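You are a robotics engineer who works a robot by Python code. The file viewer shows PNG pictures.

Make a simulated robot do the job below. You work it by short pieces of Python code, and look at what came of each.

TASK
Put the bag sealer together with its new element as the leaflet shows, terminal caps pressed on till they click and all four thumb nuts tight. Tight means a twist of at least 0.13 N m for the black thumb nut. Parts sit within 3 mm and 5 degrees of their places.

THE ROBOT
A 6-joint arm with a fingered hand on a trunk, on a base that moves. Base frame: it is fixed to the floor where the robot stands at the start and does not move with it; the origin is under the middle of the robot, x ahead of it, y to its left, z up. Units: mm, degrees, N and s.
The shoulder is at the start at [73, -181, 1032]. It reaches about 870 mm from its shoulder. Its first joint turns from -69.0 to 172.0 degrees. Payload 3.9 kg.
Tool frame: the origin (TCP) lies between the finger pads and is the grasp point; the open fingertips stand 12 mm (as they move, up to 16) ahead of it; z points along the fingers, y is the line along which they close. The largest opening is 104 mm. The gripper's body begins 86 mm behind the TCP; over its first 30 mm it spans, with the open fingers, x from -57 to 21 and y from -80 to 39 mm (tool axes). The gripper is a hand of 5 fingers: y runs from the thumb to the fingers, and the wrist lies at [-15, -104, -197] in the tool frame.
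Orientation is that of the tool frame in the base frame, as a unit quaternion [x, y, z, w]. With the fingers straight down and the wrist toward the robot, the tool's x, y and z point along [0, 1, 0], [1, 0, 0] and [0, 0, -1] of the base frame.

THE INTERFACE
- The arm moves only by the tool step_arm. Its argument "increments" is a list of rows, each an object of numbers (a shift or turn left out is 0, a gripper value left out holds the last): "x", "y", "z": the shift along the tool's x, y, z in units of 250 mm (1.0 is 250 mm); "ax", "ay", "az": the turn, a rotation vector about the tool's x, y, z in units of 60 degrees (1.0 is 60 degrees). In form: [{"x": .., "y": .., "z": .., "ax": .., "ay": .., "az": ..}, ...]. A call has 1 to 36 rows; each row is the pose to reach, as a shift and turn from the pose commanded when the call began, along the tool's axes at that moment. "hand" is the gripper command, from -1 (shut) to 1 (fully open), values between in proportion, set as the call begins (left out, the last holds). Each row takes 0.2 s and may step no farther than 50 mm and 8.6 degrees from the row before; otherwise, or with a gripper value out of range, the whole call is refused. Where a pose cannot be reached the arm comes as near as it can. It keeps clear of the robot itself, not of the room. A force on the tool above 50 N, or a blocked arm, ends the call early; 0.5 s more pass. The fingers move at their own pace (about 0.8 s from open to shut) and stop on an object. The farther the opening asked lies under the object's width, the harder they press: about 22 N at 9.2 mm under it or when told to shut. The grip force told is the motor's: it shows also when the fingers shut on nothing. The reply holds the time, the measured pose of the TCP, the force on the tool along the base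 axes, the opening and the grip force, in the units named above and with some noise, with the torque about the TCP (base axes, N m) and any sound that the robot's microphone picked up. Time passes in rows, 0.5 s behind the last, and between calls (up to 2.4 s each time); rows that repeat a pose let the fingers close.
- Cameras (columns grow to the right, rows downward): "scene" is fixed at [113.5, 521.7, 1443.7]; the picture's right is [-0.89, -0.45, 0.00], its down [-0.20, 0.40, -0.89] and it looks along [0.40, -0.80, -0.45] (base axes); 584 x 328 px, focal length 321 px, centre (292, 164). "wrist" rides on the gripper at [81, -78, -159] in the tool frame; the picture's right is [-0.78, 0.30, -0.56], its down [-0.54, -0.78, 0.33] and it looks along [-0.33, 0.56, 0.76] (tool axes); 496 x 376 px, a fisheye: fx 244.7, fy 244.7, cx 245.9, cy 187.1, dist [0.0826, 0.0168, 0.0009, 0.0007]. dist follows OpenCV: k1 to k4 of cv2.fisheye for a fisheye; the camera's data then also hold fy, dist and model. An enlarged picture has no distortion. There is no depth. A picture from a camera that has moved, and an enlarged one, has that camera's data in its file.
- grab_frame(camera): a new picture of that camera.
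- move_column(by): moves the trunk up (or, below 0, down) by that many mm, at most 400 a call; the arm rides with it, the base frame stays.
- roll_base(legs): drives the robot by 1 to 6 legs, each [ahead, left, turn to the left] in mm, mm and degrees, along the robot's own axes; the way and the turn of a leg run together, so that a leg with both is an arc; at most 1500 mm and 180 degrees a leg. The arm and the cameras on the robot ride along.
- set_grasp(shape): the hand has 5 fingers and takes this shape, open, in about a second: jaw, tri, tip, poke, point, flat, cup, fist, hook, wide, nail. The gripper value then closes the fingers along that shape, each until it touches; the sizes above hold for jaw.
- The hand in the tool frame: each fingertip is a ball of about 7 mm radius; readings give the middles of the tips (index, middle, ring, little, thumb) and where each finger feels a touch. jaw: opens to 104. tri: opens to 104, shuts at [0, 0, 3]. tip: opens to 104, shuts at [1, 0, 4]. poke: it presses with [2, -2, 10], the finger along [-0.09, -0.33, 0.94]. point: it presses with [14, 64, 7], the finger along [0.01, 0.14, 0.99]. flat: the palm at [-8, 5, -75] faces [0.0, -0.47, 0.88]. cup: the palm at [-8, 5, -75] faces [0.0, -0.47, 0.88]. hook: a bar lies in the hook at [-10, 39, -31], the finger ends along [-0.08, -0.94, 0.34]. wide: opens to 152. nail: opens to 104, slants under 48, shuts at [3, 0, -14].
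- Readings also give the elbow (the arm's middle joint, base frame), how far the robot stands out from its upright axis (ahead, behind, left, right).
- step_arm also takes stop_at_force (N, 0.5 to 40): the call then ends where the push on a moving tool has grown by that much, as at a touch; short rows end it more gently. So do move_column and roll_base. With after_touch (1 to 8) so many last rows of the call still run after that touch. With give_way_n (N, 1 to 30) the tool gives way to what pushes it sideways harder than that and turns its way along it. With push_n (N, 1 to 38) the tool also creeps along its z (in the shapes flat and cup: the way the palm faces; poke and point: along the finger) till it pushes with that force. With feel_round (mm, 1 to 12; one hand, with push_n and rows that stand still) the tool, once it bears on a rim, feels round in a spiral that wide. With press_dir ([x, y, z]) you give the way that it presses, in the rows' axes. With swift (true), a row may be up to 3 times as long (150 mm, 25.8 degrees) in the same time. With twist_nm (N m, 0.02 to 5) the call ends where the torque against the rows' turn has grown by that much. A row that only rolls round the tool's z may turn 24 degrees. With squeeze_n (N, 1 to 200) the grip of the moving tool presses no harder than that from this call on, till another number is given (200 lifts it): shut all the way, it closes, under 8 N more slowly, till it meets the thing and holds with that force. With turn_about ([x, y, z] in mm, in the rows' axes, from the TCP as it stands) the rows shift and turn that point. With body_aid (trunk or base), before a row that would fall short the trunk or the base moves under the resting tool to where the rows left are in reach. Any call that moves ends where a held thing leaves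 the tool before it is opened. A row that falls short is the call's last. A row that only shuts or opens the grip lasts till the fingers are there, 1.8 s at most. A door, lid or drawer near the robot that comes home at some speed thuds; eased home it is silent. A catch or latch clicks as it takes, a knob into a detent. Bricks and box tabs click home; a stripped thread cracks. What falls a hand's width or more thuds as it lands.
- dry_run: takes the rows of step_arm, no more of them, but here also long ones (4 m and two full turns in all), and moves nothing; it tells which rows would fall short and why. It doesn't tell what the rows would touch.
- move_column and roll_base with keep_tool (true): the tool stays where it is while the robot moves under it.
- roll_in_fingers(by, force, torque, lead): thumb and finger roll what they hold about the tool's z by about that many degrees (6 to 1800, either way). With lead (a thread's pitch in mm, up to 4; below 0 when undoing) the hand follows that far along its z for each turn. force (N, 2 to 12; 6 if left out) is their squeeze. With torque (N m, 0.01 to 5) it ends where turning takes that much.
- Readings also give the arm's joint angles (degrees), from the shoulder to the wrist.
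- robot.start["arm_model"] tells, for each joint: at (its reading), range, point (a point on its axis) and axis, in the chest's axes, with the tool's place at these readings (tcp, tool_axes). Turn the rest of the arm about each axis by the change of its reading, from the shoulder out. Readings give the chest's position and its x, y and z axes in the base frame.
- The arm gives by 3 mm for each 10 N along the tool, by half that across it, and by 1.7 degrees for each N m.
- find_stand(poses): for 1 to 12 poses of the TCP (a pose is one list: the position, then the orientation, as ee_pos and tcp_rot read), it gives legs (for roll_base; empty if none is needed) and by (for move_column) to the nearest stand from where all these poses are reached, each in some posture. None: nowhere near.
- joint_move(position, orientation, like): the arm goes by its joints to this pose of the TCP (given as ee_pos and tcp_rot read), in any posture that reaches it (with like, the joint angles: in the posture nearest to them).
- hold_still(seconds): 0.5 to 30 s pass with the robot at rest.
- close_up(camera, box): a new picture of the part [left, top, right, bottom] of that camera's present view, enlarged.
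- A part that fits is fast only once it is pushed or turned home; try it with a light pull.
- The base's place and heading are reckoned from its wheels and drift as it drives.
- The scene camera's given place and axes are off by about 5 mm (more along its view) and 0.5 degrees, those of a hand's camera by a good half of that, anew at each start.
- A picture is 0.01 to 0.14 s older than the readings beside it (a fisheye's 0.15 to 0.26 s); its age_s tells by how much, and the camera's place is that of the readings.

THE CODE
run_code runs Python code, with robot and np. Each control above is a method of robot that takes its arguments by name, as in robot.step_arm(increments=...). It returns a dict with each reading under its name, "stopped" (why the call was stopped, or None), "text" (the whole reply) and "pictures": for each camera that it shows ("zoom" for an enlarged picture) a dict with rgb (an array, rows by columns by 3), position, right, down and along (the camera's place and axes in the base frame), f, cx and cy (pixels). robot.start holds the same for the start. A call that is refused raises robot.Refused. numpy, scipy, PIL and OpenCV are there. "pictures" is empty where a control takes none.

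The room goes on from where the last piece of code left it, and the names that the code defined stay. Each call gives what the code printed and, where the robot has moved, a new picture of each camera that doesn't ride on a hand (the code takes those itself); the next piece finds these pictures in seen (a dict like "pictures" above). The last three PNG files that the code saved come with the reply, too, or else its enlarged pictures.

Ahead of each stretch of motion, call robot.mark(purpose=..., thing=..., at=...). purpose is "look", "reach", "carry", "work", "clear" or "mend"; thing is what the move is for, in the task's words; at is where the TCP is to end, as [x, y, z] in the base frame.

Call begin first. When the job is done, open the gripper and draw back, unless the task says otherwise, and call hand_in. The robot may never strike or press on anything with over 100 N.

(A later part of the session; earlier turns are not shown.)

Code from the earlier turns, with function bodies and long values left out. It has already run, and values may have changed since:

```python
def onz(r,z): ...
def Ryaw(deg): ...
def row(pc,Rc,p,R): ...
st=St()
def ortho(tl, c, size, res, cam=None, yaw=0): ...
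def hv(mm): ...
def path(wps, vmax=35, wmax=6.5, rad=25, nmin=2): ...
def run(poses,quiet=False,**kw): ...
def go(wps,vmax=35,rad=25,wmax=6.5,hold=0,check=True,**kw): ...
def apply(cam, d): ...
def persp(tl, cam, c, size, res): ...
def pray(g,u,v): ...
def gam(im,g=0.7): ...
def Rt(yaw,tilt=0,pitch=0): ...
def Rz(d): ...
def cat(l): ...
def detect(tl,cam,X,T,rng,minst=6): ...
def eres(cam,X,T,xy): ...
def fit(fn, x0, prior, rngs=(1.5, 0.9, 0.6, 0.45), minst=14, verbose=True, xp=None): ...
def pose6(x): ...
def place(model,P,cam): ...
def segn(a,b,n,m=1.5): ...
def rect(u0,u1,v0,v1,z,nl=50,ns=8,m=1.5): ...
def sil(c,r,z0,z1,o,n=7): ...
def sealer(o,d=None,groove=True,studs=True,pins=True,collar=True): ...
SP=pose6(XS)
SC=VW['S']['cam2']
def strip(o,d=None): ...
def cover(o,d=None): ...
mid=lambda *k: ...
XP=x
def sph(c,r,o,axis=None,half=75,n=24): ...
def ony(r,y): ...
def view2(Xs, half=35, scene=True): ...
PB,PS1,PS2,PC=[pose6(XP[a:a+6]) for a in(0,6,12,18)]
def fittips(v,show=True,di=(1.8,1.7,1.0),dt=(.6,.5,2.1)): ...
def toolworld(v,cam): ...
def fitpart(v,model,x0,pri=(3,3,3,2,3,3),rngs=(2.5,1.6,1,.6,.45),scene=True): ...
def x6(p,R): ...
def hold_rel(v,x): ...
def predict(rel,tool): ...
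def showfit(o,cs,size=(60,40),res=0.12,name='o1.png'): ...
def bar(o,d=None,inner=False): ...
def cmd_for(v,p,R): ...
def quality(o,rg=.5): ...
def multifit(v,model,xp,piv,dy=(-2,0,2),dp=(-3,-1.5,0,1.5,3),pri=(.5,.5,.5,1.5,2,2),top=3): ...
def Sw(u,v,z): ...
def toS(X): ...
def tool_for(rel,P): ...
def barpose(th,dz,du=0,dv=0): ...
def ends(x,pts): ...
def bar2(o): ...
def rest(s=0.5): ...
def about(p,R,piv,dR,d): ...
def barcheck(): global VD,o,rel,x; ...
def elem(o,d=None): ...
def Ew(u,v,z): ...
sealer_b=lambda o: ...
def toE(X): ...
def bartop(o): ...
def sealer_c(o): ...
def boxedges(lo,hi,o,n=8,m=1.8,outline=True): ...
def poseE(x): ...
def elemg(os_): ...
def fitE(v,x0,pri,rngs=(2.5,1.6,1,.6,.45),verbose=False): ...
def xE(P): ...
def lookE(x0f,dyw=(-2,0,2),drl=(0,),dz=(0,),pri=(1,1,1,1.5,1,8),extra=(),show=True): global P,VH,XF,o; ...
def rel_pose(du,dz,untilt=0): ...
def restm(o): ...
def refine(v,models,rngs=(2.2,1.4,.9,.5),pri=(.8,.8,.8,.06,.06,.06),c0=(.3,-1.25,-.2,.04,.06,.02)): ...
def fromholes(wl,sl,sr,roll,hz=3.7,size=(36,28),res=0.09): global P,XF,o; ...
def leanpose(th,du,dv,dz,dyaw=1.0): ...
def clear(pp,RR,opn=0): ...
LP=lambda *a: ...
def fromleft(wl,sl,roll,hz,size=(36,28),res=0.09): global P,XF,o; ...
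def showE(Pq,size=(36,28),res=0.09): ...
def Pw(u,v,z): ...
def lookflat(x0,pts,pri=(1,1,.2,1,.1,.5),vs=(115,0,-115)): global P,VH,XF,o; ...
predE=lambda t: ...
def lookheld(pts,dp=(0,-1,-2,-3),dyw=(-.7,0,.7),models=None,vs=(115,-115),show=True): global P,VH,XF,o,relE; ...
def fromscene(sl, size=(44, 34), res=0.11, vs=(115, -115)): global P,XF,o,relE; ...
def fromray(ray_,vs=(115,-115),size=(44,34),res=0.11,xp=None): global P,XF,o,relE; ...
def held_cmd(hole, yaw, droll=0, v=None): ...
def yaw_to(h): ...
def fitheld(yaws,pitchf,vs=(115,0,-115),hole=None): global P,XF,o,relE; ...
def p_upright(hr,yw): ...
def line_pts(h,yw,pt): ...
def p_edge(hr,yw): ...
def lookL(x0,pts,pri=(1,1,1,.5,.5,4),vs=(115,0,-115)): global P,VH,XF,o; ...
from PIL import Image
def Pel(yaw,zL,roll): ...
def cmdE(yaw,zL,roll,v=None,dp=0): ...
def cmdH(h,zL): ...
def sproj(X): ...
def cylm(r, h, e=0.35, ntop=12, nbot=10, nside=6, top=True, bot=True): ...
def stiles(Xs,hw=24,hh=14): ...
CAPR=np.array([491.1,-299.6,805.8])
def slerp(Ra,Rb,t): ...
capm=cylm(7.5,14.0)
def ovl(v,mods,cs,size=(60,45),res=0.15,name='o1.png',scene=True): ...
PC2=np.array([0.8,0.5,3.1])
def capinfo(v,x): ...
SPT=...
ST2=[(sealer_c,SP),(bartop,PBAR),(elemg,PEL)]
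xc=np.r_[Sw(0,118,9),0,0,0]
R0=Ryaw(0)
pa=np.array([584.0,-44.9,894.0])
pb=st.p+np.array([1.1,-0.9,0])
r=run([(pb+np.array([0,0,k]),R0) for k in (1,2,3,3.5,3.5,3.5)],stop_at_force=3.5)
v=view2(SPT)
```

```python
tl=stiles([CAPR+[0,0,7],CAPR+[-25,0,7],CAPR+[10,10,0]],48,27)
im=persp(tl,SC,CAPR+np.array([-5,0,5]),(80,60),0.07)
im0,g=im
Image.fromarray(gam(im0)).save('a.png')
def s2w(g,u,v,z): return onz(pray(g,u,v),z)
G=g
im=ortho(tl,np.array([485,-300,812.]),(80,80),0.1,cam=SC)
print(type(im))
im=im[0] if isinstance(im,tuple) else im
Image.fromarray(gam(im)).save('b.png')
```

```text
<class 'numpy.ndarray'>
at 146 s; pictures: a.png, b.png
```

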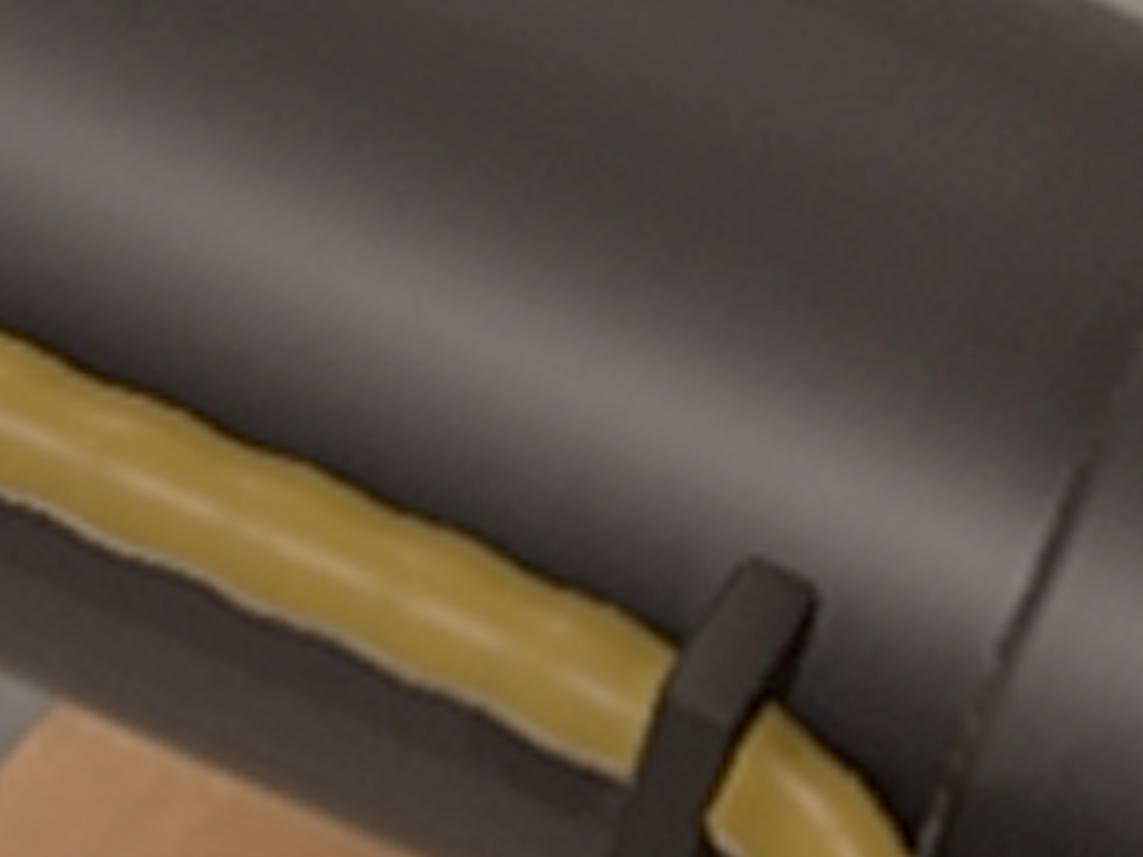

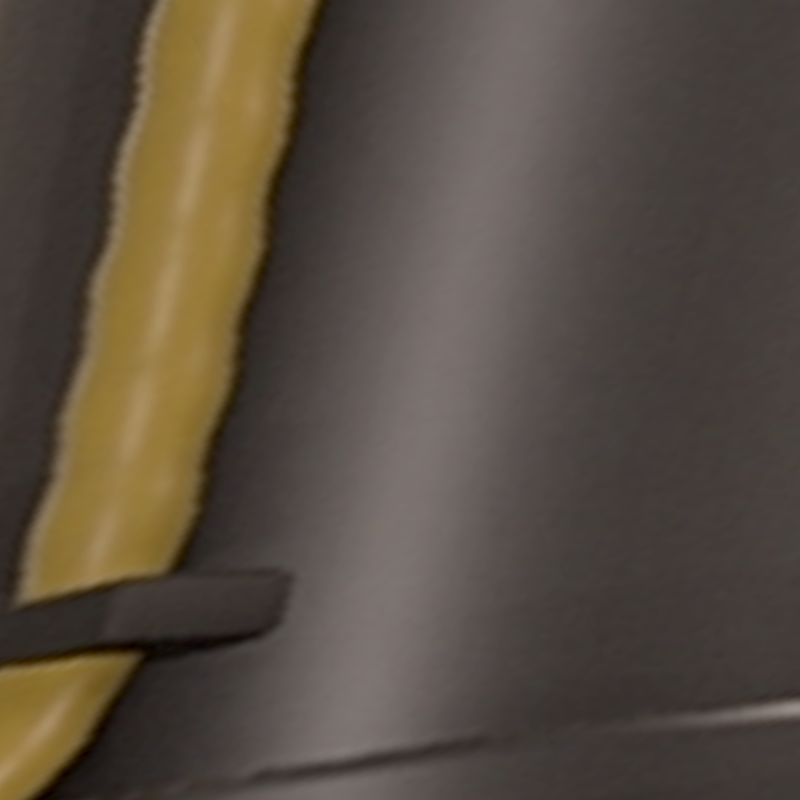

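```python
_,g=persp(tl,SC,np.array([491.0,-299.8,813.3]),(40,40),0.1)
for uv in [(58,263),(92,226),(330,298),(300,337)]:
    print(onz(pray(g,*uv),811.9).round(1))
print('foot',onz(pray(g,58,310),805.6).round(1))
print('cover edge',onz(pray(g,400,225),813.9).round(1),onz(pray(g,240,398),813.9).round(1))
print(PC, [ (PC[0]+PC[1]@np.array([37,vv,0])).round(1) for vv in (-95,-60)])
```

```text
[ 500.  -285.7  811.9]
[ 499.7 -292.9  811.9]
[ 473.  -291.5  811.9]
[ 473.  -284.3  811.9]
foot [ 500.4 -286.4  805.6]
cover edge [ 470.6 -303.3  813.9] [ 472.9 -270.   813.9]
(array([ 437.57, -224.83,  813.89]), array([[ 1.  ,  0.05, -0.01],
       [-0.05,  1.  ,  0.  ],
       [ 0.01, -0.  ,  1.  ]])) [array([ 469.4, -321.7,  814.2]), array([ 471.3, -286.7,  814.1])]
at 146 s; pictures: none, as the robot has not moved
```

```python
CAPR=np.array([492.0,-301.3,805.7])
Rg=Rt(24,2,-20); print(Rg.round(2))
hov=CAPR+np.array([0,0,11+22])-Rg@PC2-np.array([1.8,0,-1.2])
wps=[(st.p+np.array([0,0,30]),R0),(np.array([530,-130,915.]),slerp(R0,Rg,0.35)),(np.array([484,-285,885.]),Rg),(hov+np.array([-1,0,10]),Rg),(hov,Rg)]
d=robot.dry_run(increments=[row(st.p,st.R,p,R) for p,R in wps]); print(d['text'])
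ps=path(wps,vmax=34,wmax=6.5,rad=20)
for p,R in ps: print(p.round(0),(p+R@np.array([85,-85,-169])).round(0), toS(p+R@np.array([24,20,-100])).round(0))
```

```text
[[-0.37  0.91  0.17]
 [ 0.86  0.41 -0.3 ]
 [-0.34  0.03 -0.94]]
every row is in reach
fingertips at the last pose, as now bent (base frame): [[501.0, -297.0, 841.0], [481.0, -293.0, 901.0], [483.0, -306.0, 913.0], [485.0, -314.0, 921.0], [478.0, -306.0, 841.0]]
[583. -45. 889.] [ 499.   40. 1058.] [ 17. 142. 133.]
[579. -52. 907.] [ 493.   33. 1075.] [ 12. 136. 151.]
[563. -78. 910.] [ 470.   10. 1074.] [ -5. 114. 154.]
[ 546. -105.  913.] [ 448.  -15. 1072.] [-24.  90. 155.]
[ 531. -132.  914.] [ 427.  -41. 1068.] [-40.  66. 155.]
[ 521. -161.  909.] [ 410.  -70. 1058.] [-53.  41. 149.]
[ 512. -191.  903.] [ 394.  -99. 1047.] [-64.  15. 141.]
[ 503. -221.  897.] [ 379. -129. 1036.] [-75. -11. 134.]
[ 494. -251.  892.] [ 364. -160. 1025.] [-86. -38. 126.]
[ 486. -279.  884.] [ 349. -190. 1012.] [-97. -64. 116.]
[ 487. -296.  864.] [ 349. -206.  991.] [-96. -80.  95.]
[ 489. -301.  849.] [ 351. -212.  975.] [-94. -85.  80.]
[ 490. -301.  843.] [ 352. -212.  970.] [-94. -85.  74.]
at 146 s; pictures: scene
```

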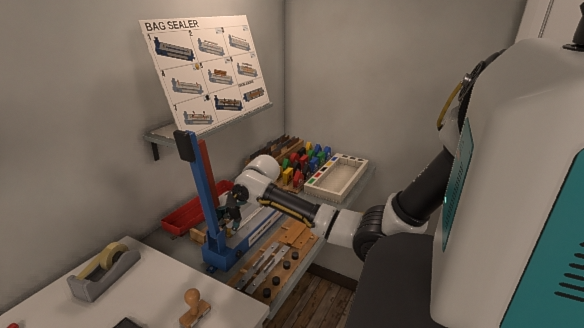

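```python
robot.mark(purpose='clear',thing='terminal cap (left)',at=wps[0][0].round(0).tolist())
r=run([(st.p,R0)]*3,hand=hv(17),squeeze_n=7.5)
print(np.array(r['fingertips'])[[0,4]])
robot.mark(purpose='reach',thing='terminal cap (right)',at=(hov-np.array([0,0,22])).round(0).tolist())
go(wps,vmax=34,wmax=6.5,rad=20,hold=3)
print(np.array(st.r['fingertips'])[[0,4]])
ptsR=[CAPR+[0,0,7],np.array([461,-295,814.]),np.array([408,-295,814.]),np.array([432,-318,820.]),np.array([465,-320,814.]),np.array([437,-260,820.]),np.array([470,-250,814.]),np.array([402,-250,814.]),np.array([440,-210,820.]),Sw(-40,-120,0),Sw(-40,-80,0),Sw(-26,-70,5),Sw(-40,-40,0)]
v=view2(ptsR)
MODR=[(cover,PC),(sealer_c,SP)]
refine(v,MODR)
x,oo=fitpart(v,capm,np.r_[CAPR,0,0,0],pri=(2,2,0.5,0.01,0.1,0.1))
capinfo(v,x)
ovl(v,MODR+[(capm,pose6(x))],[CAPR+[0,0,12],[430,-300,815],Sw(-35,-90,0)],size=(70,60),res=0.17)
tt=fittips(v)
```

```text
t 147.0 pos [583.9, -45.4, 877.5] F [-0.9, 0.1, -0.1] T [0.0, -0.01, 0.0] w 17.4 g 0.0 stop None
    ['mean force: [0.23, 0.12, -0.05]', "joints allow a turn about the tool's z of: [120.0, -90.0]"]
[[  1.   16.2   3.5]
 [ -0.5 -16.4   3.7]]
t 150.4 pos [489.9, -300.3, 845.7] F [-0.2, -0.2, 0.7] T [-0.03, 0.02, -0.03] w 17.8 g 0.0 stop None
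    ['mean force: [0.16, 0.33, 0.12]', "joints allow a turn about the tool's z of: [190.0, -90.0]"]
[[  1.   16.2   3.5]
 [ -0.5 -16.4   3.7]]
cam 197 [-0.39, 0.11, 2.46, 0.05, 0.06, -0.05] tool [ 490.2  -299.78  845.73] meas [ 489.9 -300.3  845.7] cmd [ 489.52 -301.27  843.07]
fit [(31, 34, 0.04), (27, 34, 0.08)]
part [ 491.88 -300.66  805.81   -0.     -0.     -0.  ] sd [0.08 0.08 0.09 0.01 0.06 0.06]
part in tool [12.33 -0.31 38.02] axis [-0.34  0.04 -0.94] | sealer [ -81.48 -142.63  -49.54] axis world [-0.  0.  1.]
tip [ 505.69 -293.26  842.23] pred [ 506.3  -291.48  841.22]
tip [ 476.12 -306.28  842.38] pred [ 476.62 -307.85  839.66]
at 150 s; pictures: scene, o1.png, o2.png
```

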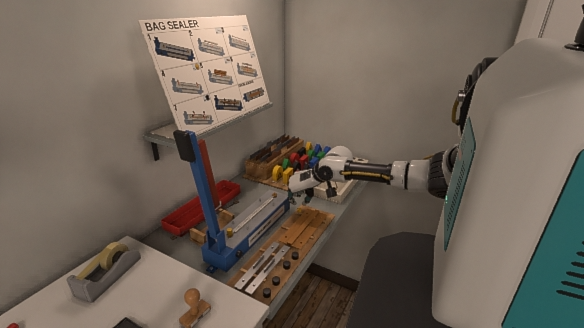

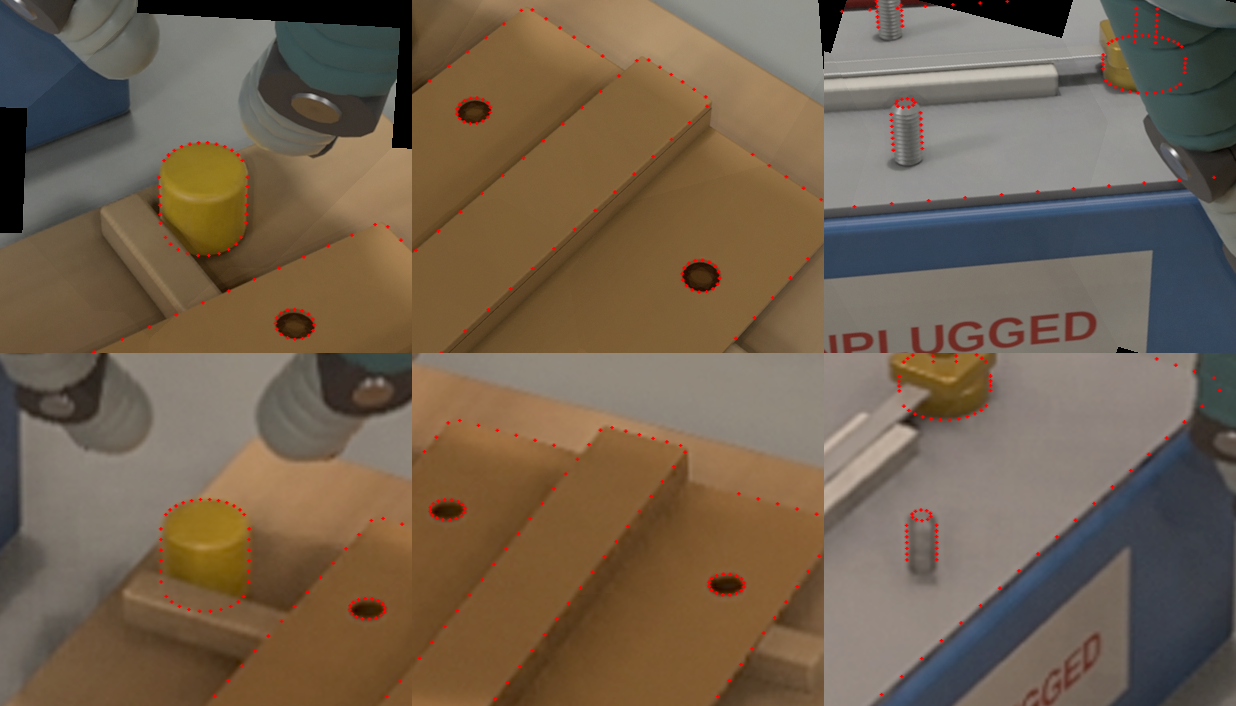

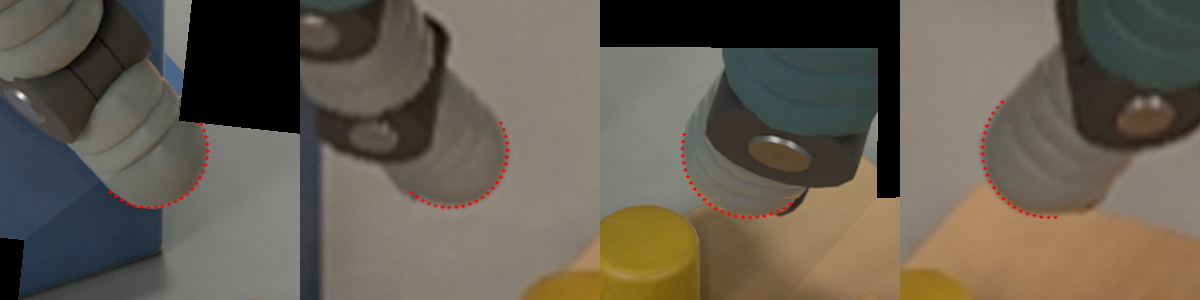

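```python
CAPR=np.array(x[:3]); mid=(tt[0]+tt[1])/2
tp,tR=v['tool']; PC3=tR.T@(mid-tp); print(PC3)
want=CAPR+np.array([0.2,0,11.2])
d=want-mid+np.array([-0.3,0,1.2])
go([(st.p+np.r_[d[:2],-10],st.R),(st.p+d,st.R)],vmax=8,rad=4,hold=3,stop_at_force=2.5)
v=view2(ptsR); refine(v,MODR)
tp,tR=v['tool']; print('mid',tp+tR@PC3,'want',want)
x,oo=fitpart(v,capm,np.r_[CAPR,0,0,0],pri=(2,2,0.5,0.01,0.1,0.1))
ovl(v,MODR+[(capm,pose6(x))],[CAPR+[-3,0,8]],size=(70,50),res=0.1)
tt=fittips(v,show=False)
```

```text
[0.92 0.52 3.34]
t 152.4 pos [489.3, -299.9, 821.7] F [0.2, 0.1, -0.3] T [0.0, 0.0, 0.0] w 17.8 g 0.0 stop None
    ['mean force: [-0.19, -0.32, 0.13]', "joints allow a turn about the tool's z of: [170.0, -70.0]"]
cam 166 [-1.19, -0.27, 1.88, 0.3, 0.4, -0.22] tool [ 492.64 -301.62  820.95] meas [ 489.3 -299.9  821.7] cmd [ 490.4  -302.15  818.97]
mid [ 493.36 -301.62  817.52] want [ 492.08 -300.66  817.01]
fit [(25, 34, 0.18), (26, 34, 0.06)]
part [ 491.66 -300.    806.34   -0.     -0.     -0.  ] sd [0.09 0.1  0.11 0.01 0.06 0.06]
tip [ 508.62 -292.74  816.82] pred [ 508.72 -293.26  816.49]
tip [ 478.13 -307.63  818.24] pred [ 479.13 -309.78  814.83]
at 152 s; pictures: scene, o1.png
```

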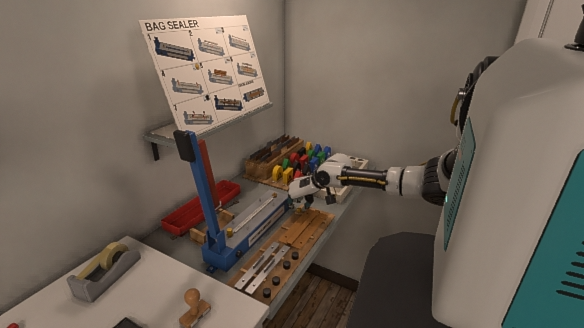

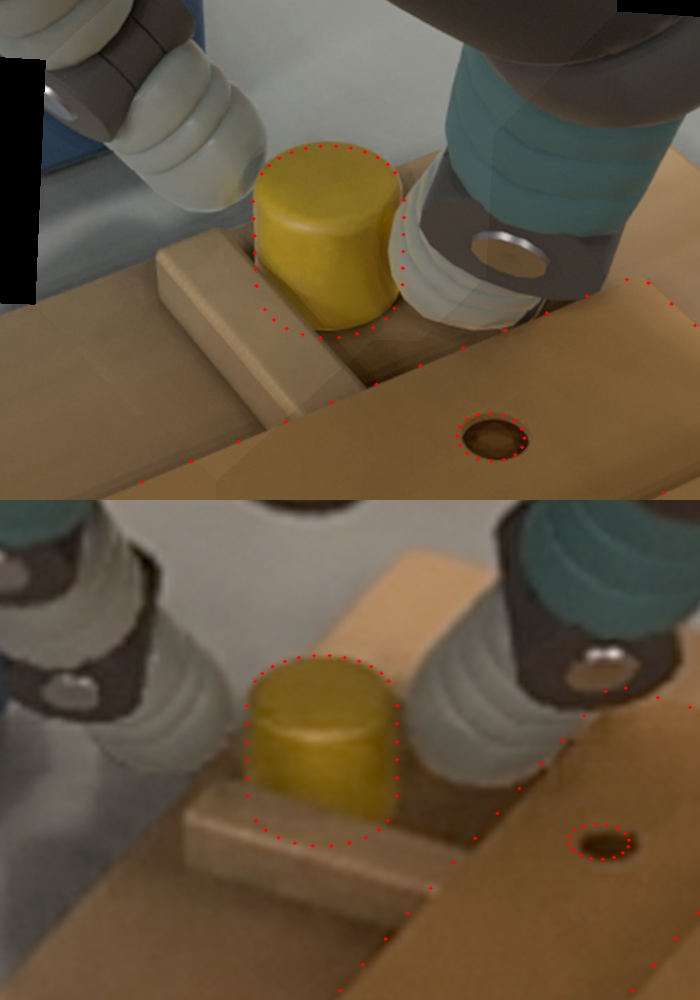

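```python
r=run([(st.p+np.array([0,0.3,-0.4]),st.R)]*7,hand=-1,squeeze_n=7)
print(np.array(st.r['fingertips'])[[0,4]])
v=view2(ptsR)
xc_,oo=fitpart({**v,'cam2':v['cam'],'wt':[]} if False else v|{'cam2':apply(v['cam'],np.array([-0.4,0.1,2.3,0.05,0.06,-0.05]))},cover,x6(*PC),pri=(2,2,0.3,1.5,0.2,0.2))
PC=pose6(xc_); MODR=[(cover,PC),(sealer_c,SP)]
refine(v,MODR)
x,oo=fitpart(v,capm,np.r_[CAPR,0,0,0],pri=(1.5,1.5,1,0.01,4,4))
capinfo(v,x)
ovl(v,MODR+[(capm,pose6(x))],[CAPR+[-3,0,8]],size=(70,50),res=0.1)
```

```text
t 154.6 pos [491.1, -299.1, 820.2] F [-0.2, -1.8, 1.0] T [-0.03, -0.02, -0.04] w 12.1 g 6.8 stop None
    ['mean force: [0.51, -0.56, 0.77]', 'touch: [[1.0, 7.1, 4.2], -, -, -, [1.6, -7.3, 2.5]]', "joints allow a turn about the tool's z of: [170.0, -70.0]"]
[[  1.3  11.7   3.5]
 [ -0.2 -13.4   2.8]]
fit [(51, 260, 0.17), (250, 260, 0.07)]
part [ 435.81 -221.52  816.56   -3.58    0.2    -0.18] sd [0.06 0.14 0.12 0.02 0.02 0.05]
cam 150 [1.68, -0.57, 0.65, -0.01, 0.11, 0.22] tool [ 491.78 -300.06  820.31] meas [ 491.1 -299.1  820.2] cmd [ 490.4  -301.85  818.57]
fit [(26, 34, 0.19), (23, 34, 0.14)]
part [ 492.38 -301.41  805.07   -0.    -10.05    0.94] sd [0.21 0.32 0.14 0.01 1.78 1.35]
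part in tool [ 3.83 -0.6  14.81] axis [-0.19  0.12 -0.97] | sealer [ -80.96 -143.35  -50.29] axis world [0.02 0.17 0.98]
at 155 s; pictures: scene, o1.png
```

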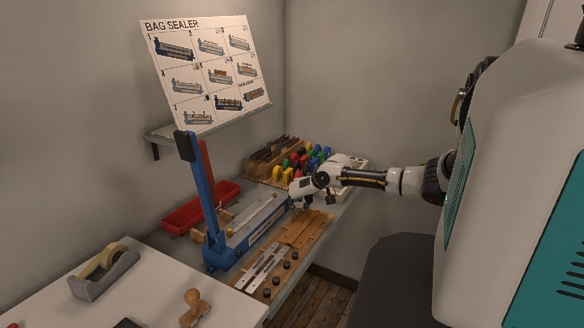

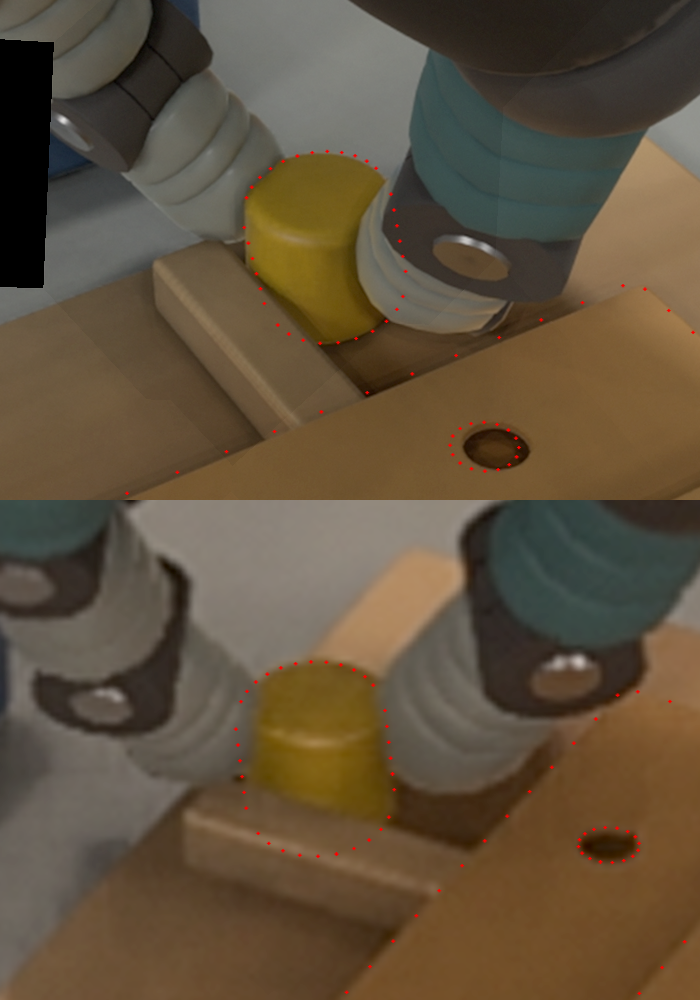

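```python
PC=pose6(XP[18:24])
tp,tR=v['tool']
xg=np.r_[CAPR+[0,0,0.5],0,0,0]
relC=hold_rel(v,xg)
hov=st.p+(Sw(0,-118,26)-xg[:3])+np.array([0,0,0.5])
wps=[(st.p+np.array([-1,0,62]),st.R),(hov+np.array([-40,-8,9]),st.R),(hov+np.array([-4,0,6]),st.R),(hov,st.R)]
robot.mark(purpose='carry',thing='terminal cap (right)',at=(hov-np.array([0,0,17])).round(0).tolist())
go(wps,vmax=22,rad=20,hold=3)
print(np.array(st.r['fingertips'])[[0,4]])
SPR=[Sw(0,-118,32),Sw(0,-118,8),Sw(26,-70,5),Sw(-26,-70,5),Sw(30,-150,0),Sw(-30,-150,0),Sw(38,-110,0),Sw(-38,-110,0),Sw(-38,-70,0),Sw(-38,-30,0),Sw(0,-80,5),Sw(0,-30,5),Sw(38,-30,0)]
v=view2(SPR); refine(v,ST2)
x,oo=fitpart(v,capm,predict(relC,v['tool']),pri=(1.5,1.5,1.5,0.01,6,6))
capinfo(v,x)
ovl(v,[(capm,pose6(x))]+ST2,[Sw(0,-118,22),Sw(-26,-70,5)],size=(55,55),res=0.1)
```

```text
t 157.2 pos [572.1, -282.2, 896.9] F [0.3, -0.1, -0.6] T [-0.01, -0.04, 0.0] w 12.2 g 7.5 stop None
    ['mean force: [0.09, -0.23, 0.17]', 'touch: [[0.4, 6.5, 3.6], -, -, -, [0.8, -8.1, 3.3]]', "joints allow a turn about the tool's z of: [150.0, -50.0]"]
[[  1.3  11.7   3.5]
 [  0.6 -12.5   2.8]]
cam 140 [0.79, -1.12, 0.18, 0.03, 0.4, 0.02] tool [ 573.01 -281.31  896.8 ] meas [ 572.1 -282.2  896.9] cmd [ 572.65 -281.27  894.49]
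fit [(29, 34, 0.12), (30, 34, 0.14)]
part [ 571.74 -279.11  883.65    0.18    0.63   -0.95] sd [0.15 0.19 0.14 0.01 1.08 1.28]
part in tool [ 6.92 -0.81 11.43] axis [-0.35  0.02 -0.94] | sealer [  -2.43 -117.16   27.94] axis world [-0.02 -0.01  1.  ]
at 157 s; pictures: scene, o1.png
```

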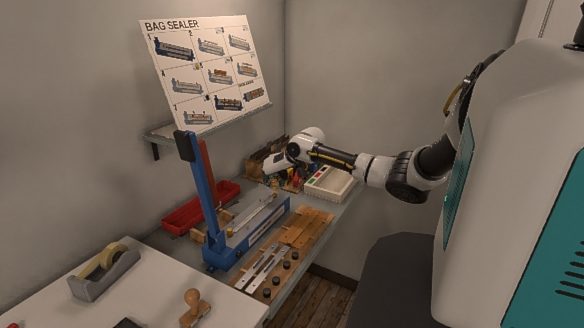

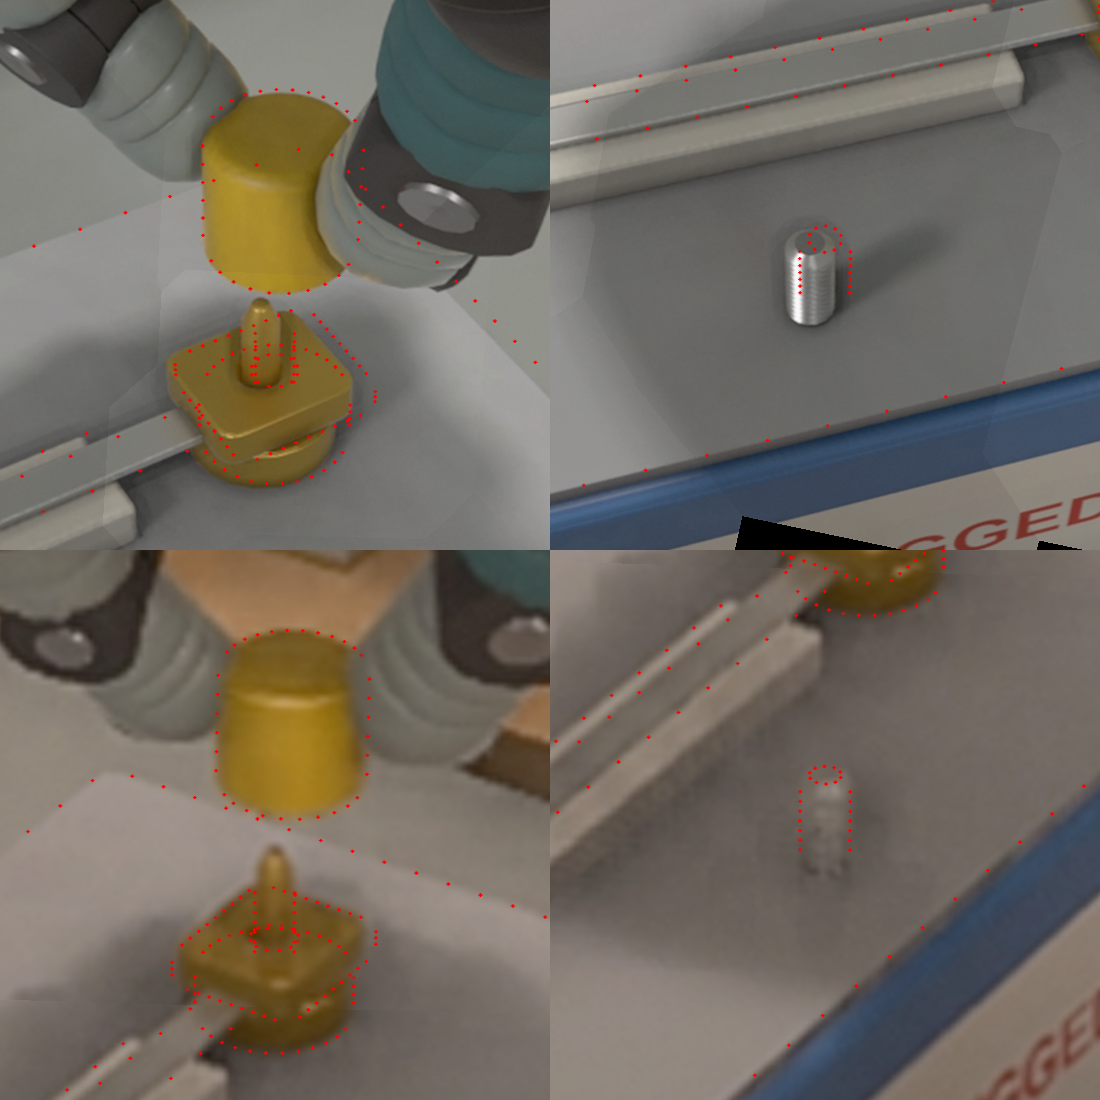

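```python
def refine2(v,models,c0=(0,-0.8,0.5,0.04,0.06,0.0),span=(-2.5,0,2.5),pri=(1.5,1.5,1.5,0.08,0.08,0.08)):
    def fn(d):
        cam=apply(v['cam'],d); L=[place(m,P_,cam) for m,P_ in models]
        return [(v['wt'],cam,np.vstack([a for a,b in L]),np.vstack([b for a,b in L]))]
    best=[]
    c0=np.array(c0,float)
    starts=[(a,b,0) for a in span for b in span]+[(0,0,-2),(0,0,2)]
    for s_ in starts:
        d=fit(fn,c0+np.r_[s_,0,0,0],pri,rngs=(1.6,1.1,0.7,0.45),verbose=False,xp=c0)
        best.append((quality(fn(d)),d))
    best.sort(key=lambda t:-t[0]); q,d=best[0]
    v['cam2']=apply(v['cam'],d); v['tool']=toolworld(v,v['cam2']); v['d']=d
    print('cam',[round(b[0]) for b in best[:5]],d.round(2),'tool',v['tool'][0].round(2),'meas',v['tcp'][0],'cmd',v['cmd'][0].round(2))
refine2(v,ST2)
x,oo=fitpart(v,capm,np.r_[571.7,-279.1,883.6,0,0,0],pri=(1.5,1.5,1.5,0.01,6,6))
capinfo(v,x)
ovl(v,[(capm,pose6(x))]+ST2,[Sw(0,-118,22),Sw(-26,-70,5)],size=(55,55),res=0.1)
```

```text
cam [177, 176, 141, 117, 114] [1.01 0.31 0.72 0.02 0.47 0.06] tool [ 572.96 -282.93  896.62] meas [ 572.1 -282.2  896.9] cmd [ 572.65 -281.27  894.49]
fit [(30, 34, 0.08), (30, 34, 0.12)]
part [ 573.02 -281.43  882.05    0.      0.94   -1.28] sd [0.14 0.18 0.12 0.01 1.05 0.97]
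part in tool [ 6.32  0.05 13.21] axis [-0.35  0.01 -0.94] | sealer [  -1.04 -119.41   26.33] axis world [-0.02 -0.02  1.  ]
at 157 s; pictures: o1.png
```

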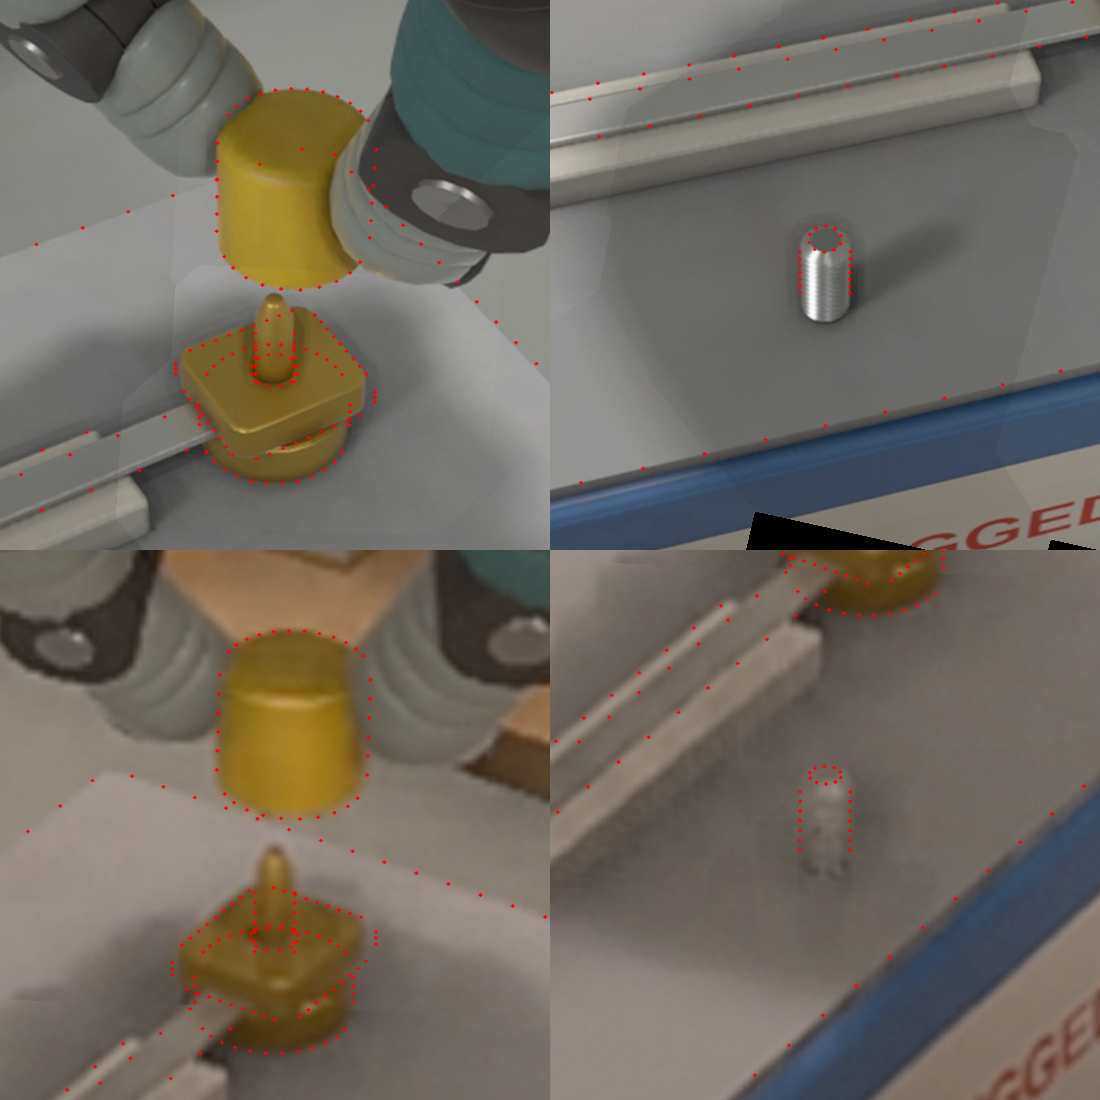

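```python
relC=hold_rel(v,x)
d=Sw(0,-118,21.5)-pose6(x)[0]
wps=[(st.p+d,st.R),(st.p+d+np.array([0,0,-12.5]),st.R)]
go(wps,vmax=3.5,rad=2,hold=2,stop_at_force=3.5)
if st.r['stopped']: rest(0.5)
v=view2(SPR); refine2(v,ST2)
x,oo=fitpart(v,capm,predict(relC,v['tool']),pri=(1,1,1.5,0.01,4,4))
capinfo(v,x)
ovl(v,[(capm,pose6(x))]+ST2[:1],[Sw(0,-118,16)],size=(55,45),res=0.08)
```

```text
t 159.6 pos [573.5, -279.9, 879.8] F [-2.0, -1.2, 1.4] T [-0.03, -0.01, 0.02] w 11.3 g 6.7 stop None
    ['mean force: [-1.68, -1.31, 1.39]', 'touch: [[1.5, 5.8, 4.0], -, -, -, [1.4, -8.2, 3.7]]', "joints allow a turn about the tool's z of: [140.0, -50.0]"]
cam [159, 157, 144, 140, 139] [ 1.72 -0.28  0.1  -0.13  0.09 -0.13] tool [ 575.   -280.72  880.67] meas [ 573.5 -279.9  879.8] cmd [ 573.78 -279.92  877.17]
fit [(29, 34, 0.03), (31, 34, 0.08)]
part [ 574.67 -279.84  865.88   -0.02    1.49    2.34] sd [0.15 0.13 0.11 0.01 0.69 0.95]
part in tool [ 5.98 -0.46 13.55] axis [-0.38  0.06 -0.92] | sealer [   0.45 -117.73   10.15] axis world [ 0.04 -0.03  1.  ]
at 160 s; pictures: scene, o1.png
```

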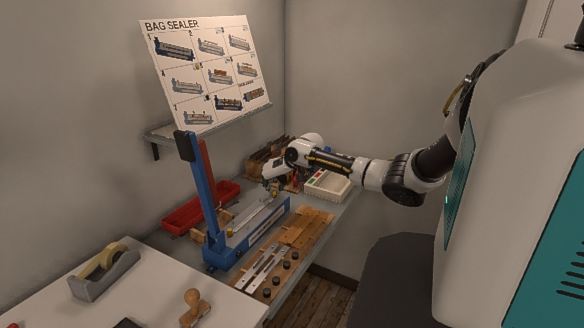

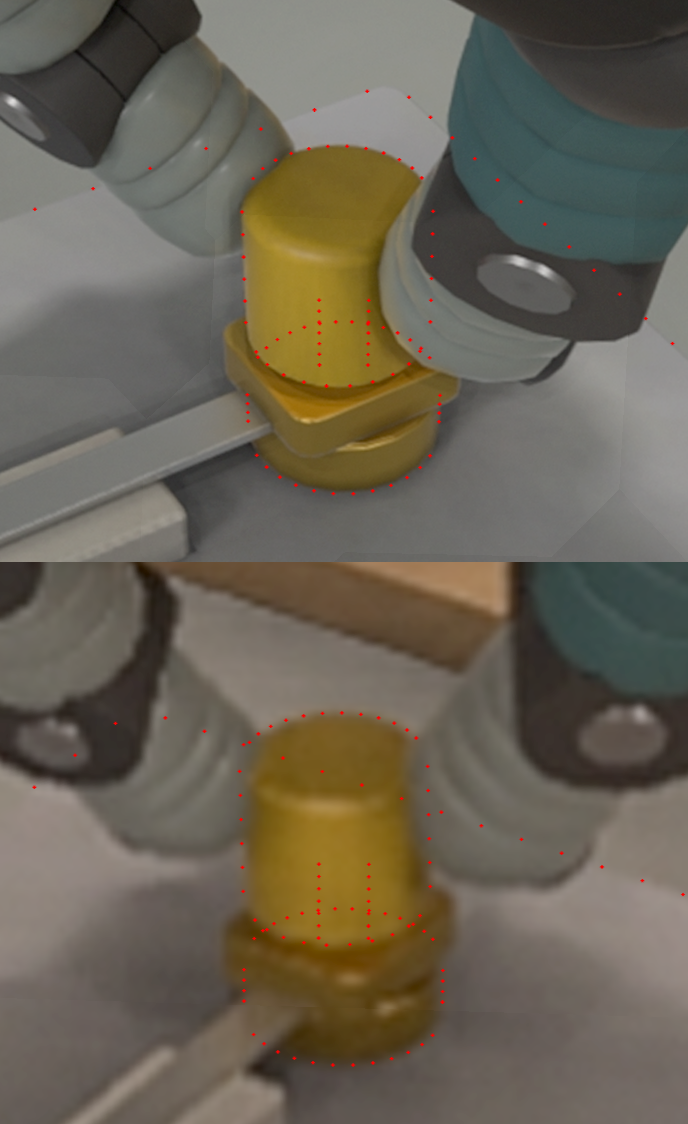

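```python
robot.mark(purpose='reach',thing='terminal cap (right), its top',at=(Sw(3,-118,40)).round(0).tolist())
p0=st.p+np.array([-0.6,-0.4,0.5]); Rs=st.R.copy()
ptop=Sw(3,-118,40)-np.array([1.0,0.3,1.0])
ps=[(p0,Rs)]*3+[(p0+np.array([0,0,7]),Rs),(p0+np.array([0,0,15]),slerp(Rs,R0,0.1)),(p0+np.array([0.5,0,20]),slerp(Rs,R0,0.3))]
r=run(ps,hand=hv(20),squeeze_n=10)
pa=st.p.copy()
ps=[(pa+(ptop-pa)*t,slerp(Rs,R0,0.3+0.7*t)) for t in (0.27,0.54,0.8,1)]+[(ptop,R0)]*2
r=run(ps,hand=-1)
print(np.array(r['fingertips'])[[0,4]])
v=view2(SPR); refine2(v,ST2)
xcR=np.r_[Sw(0,-118,10.1),0,0,0]
ovl(v,[(capm,pose6(xcR))]+ST2[:1],[Sw(0,-118,22)],size=(55,45),res=0.08)
print(toS(v['tool'][0]))
```

```text
t 162.0 pos [574.7, -281.0, 898.7] F [0.0, -0.2, -0.1] T [0.03, -0.01, 0.0] w 19.8 g 0.1 stop None
    ["joints allow a turn about the tool's z of: [130.0, -50.0]"]
t 163.6 pos [577.9, -281.1, 895.8] F [0.1, 0.3, -0.6] T [0.0, 0.01, 0.03] w 0.0 g 10.0 stop None
    ['mean force: [0.12, -0.3, 0.11]', "joints allow a turn about the tool's z of: [100.0, -30.0]"]
[[ 5.1  3.7  3.7]
 [-0.1 -5.1  3.2]]
cam [179, 179, 149, 148, 119] [-0.63  0.23 -1.2   0.17  0.05  0.05] tool [ 578.42 -280.6   896.34] meas [ 577.9 -281.1  895.8] cmd [ 576.06 -280.52  894.74]
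[   4.38 -118.31   40.59]
at 164 s; pictures: scene, o1.png
```

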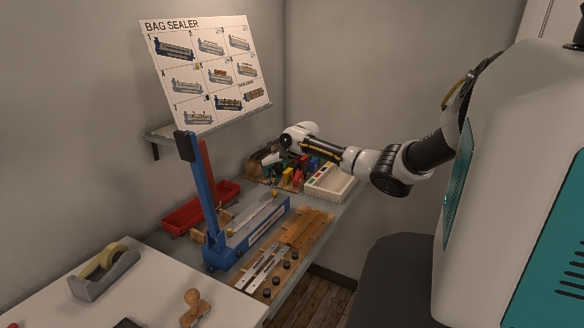

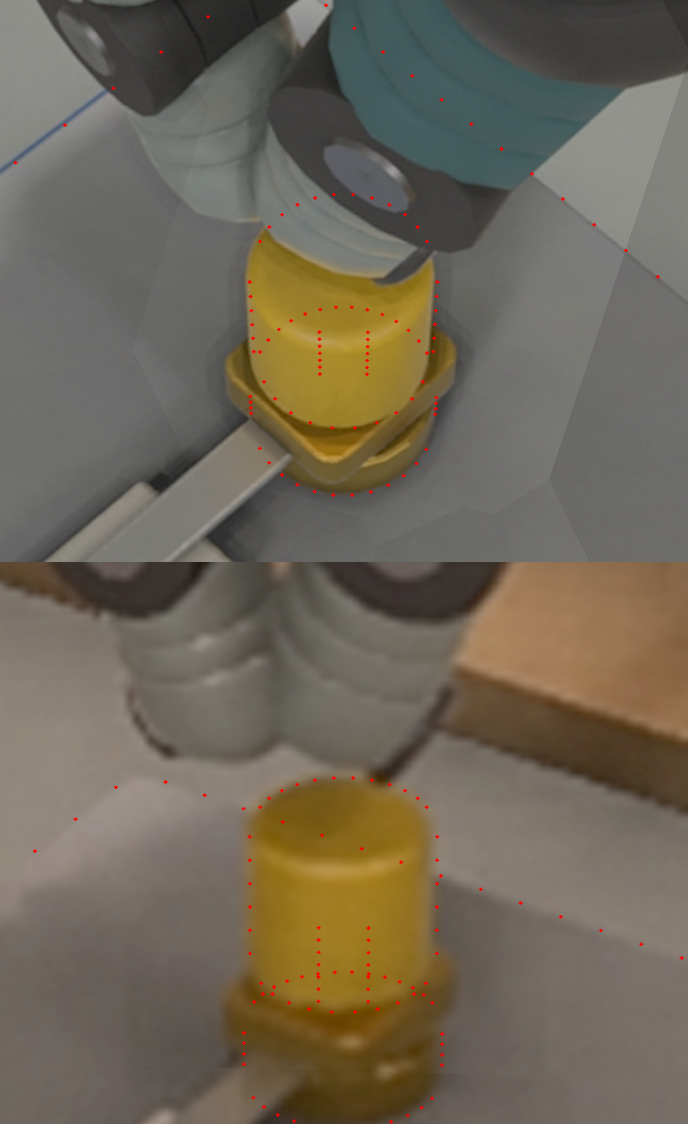

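```python
robot.mark(purpose='work',thing='terminal cap (right)',at=Sw(3,-118,34).round(0).tolist())
p1=st.p.copy()
ks=(3,6,8.5,11,13,15,16.5,18,19.3,20.5,21.5,22.5)
r=run([(p1+np.array([0,0,-k]),R0) for k in ks],stop_at_force=26.5)
print(r['text'][:420]); print(r.get('heard'))
```

```text
t 166.6 pos [580.6, -284.9, 891.2] F [-0.8, -0.4, 4.6] T [0.05, 0.11, -0.01] w 0.0 g 10.4 stop stopped in row 12: the force on the tool changed by as much as was asked; the commanded pose now lies on the row's line, as far along as the tool got
    ["joints allow a turn about the tool's z of: [100.0, -30.0]", 'heard: snap', "stopped in row 12: the force on the tool changed by as much as was asked; the commanded pose now lies on the row's line, as far along as the tool got"]
time_s: 166.6
ee_pos: [580.6, -284.9, 891.2]
tcp_rot: [0.707, 0.707, 0.001, 0.004]
wrist_force: [-0.8, -0.4, 4.6]
torque: [0.05, 0.11, -0.01]
width: 0.0
gripper_force: 10.4
shape: tip
fingertips: [[5.1, 3.7, 3.7], [-9.3, -1.4, -59.0], [-24.8, -3.7, -64.4], [-36.7, -5.6, -70.0], [-0.1, -5.1, 3.2]]
joint angles: [24.3, 36.5, 0.0, 64.6, 40.7, -56.4, -13.6]
elbow: [189.5, -160.1, 1108.4]
joints allow a turn about the too
snap
at 167 s; pictures: scene
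```

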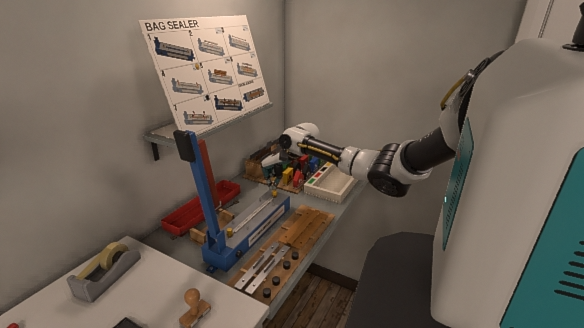

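```python
robot.mark(purpose='work',thing='terminal cap (right), light pull',at=Sw(0,-118,22).round(0).tolist())
pa=Sw(0,-118,39)-np.array([2.4,0.9,1.0])
r=run([(st.p+np.array([0,0,4.]),R0),((st.p+np.array([0,0,4.])+pa)/2,R0),(pa,R0),(pa,R0),(pa,R0)],hand=hv(21),squeeze_n=5)
print(np.array(r['fingertips'])[[0,4]])
pb=pa+np.array([0,0,-16])
go([(pb,R0)],vmax=6,hold=2,stop_at_force=3)
print(np.array(st.r['fingertips'])[[0,4]])
v=view2(SPR); refine2(v,ST2); e=toS(v['tool'][0]+v['tool'][1]@PC2); print(e)
xcR=np.r_[Sw(0,-118,9),0,0,0]
ovl(v,[(capm,pose6(xcR))],[Sw(0,-118,18)],size=(50,40),res=0.09)
```

```text
t 168.1 pos [569.2, -278.6, 890.1] F [-0.8, -0.3, -0.4] T [0.02, 0.01, -0.04] w 21.6 g 0.1 stop None
    ['mean force: [0.11, -0.29, 0.3]', "joints allow a turn about the tool's z of: [110.0, -40.0]"]
[[ -0.4  18.1   3.5]
 [  0.5 -19.5   2.9]]
t 169.6 pos [570.0, -278.4, 874.2] F [0.1, 0.2, 0.5] T [-0.02, -0.01, -0.01] w 21.6 g 0.1 stop None
    ['mean force: [-0.03, 0.13, -0.09]', "joints allow a turn about the tool's z of: [100.0, -30.0]"]
[[ -0.4  18.1   3.5]
 [  0.5 -19.5   2.9]]
cam [171, 171, 171, 152, 147] [-0.14 -0.68 -0.21  0.11  0.11  0.02] tool [ 571.54 -278.45  874.79] meas [ 570.  -278.4  874.2] cmd [ 571.67 -280.97  877.73]
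[  -2.25 -115.68   15.97]
at 170 s; pictures: scene, o1.png
```

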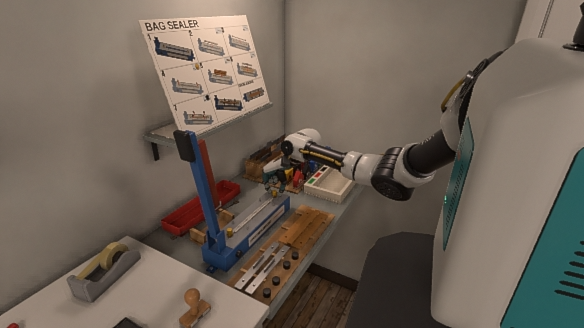

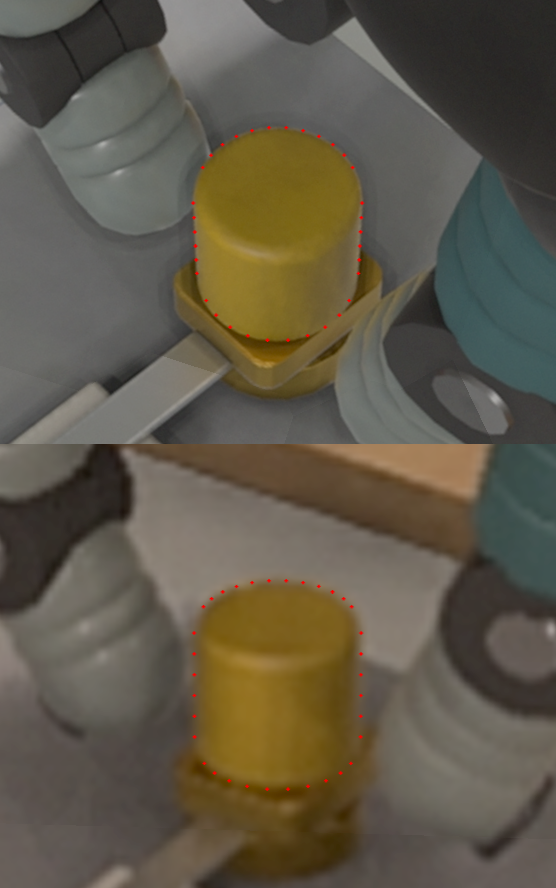

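```python
pb=st.p+Rz(-2.85)@np.array([2.25,-2.3,2.3])
r=run([(pb,R0)]*2,quiet=True)
r=run([(pb,R0)]*7,hand=-1,squeeze_n=5)
r=run([(pb+np.array([0,0,k]),R0) for k in (1,2,2.8,2.8,2.8)],stop_at_force=4.5)
print(r['text'][:330])
v=view2(SPR); refine2(v,ST2); print(toS(v['tool'][0]+v['tool'][1]@PC2))
ovl(v,[(capm,pose6(xcR))],[Sw(0,-118,18)],size=(50,40),res=0.09)
```

```text
t 172.1 pos [573.6, -280.2, 875.9] F [0.4, 1.5, 0.3] T [0.02, -0.04, 0.0] w 9.2 g 5.0 stop None
    ['mean force: [0.6, 0.17, 0.06]', 'touch: [[0.3, 5.9, 3.5], -, -, -, [0.0, -7.6, 3.0]]', "joints allow a turn about the tool's z of: [100.0, -30.0]"]
t 173.5 pos [573.1, -280.3, 876.6] F [1.8, 0.8, -2.1] T [0.0, 0.03, 0.01] w 9.2 g 4.5 stop stopped in row 5: the force on the tool changed by as much as was asked; the commanded pose now lies on the row's line, as far along as the tool got
    ['mean force: [2.01, 0.38, -3.36]', 'touch: [[-0.5, 7.3, 3.8], -, -, -, [0.0, -8.0, 2.0]]', "joints allow a turn about the tool's z of: [100.0, -30.0]", "stopped in row 5: the force on the tool changed by as much as was asked; the commanded pose now lies on the row's line, as far along as the tool got"]
time_s: 173.5
ee_pos: [573.1, -280.3, 876.6]
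tcp_rot: [0.707, 0.708, -0.002, 0.0]
wrist_force: [1.8, 0.8, -2.1]
mean force: [2.01, 0.38, -3.36]
torque: [0.0, 0.03, 0.01]
width: 9.2
gripper_force: 4.5
shape: tip
fingertips: [[0.6, 11.2, 4.8], [-8.5, -2.4, -56.7], [-25.4, -4.4, -64.0], [-36.1, -6.5, -69.4], [0.3, -13.3, 1.5]]
touc
cam [174, 174, 174, 150, 146] [ 0.56 -1.2   0.44  0.12  0.08  0.05] tool [ 573.53 -280.06  877.32] meas [ 573.1 -280.3  876.6] cmd [ 573.1 -280.3  876.6]
[  -0.18 -117.19   18.49]
at 174 s; pictures: scene, o1.png
```

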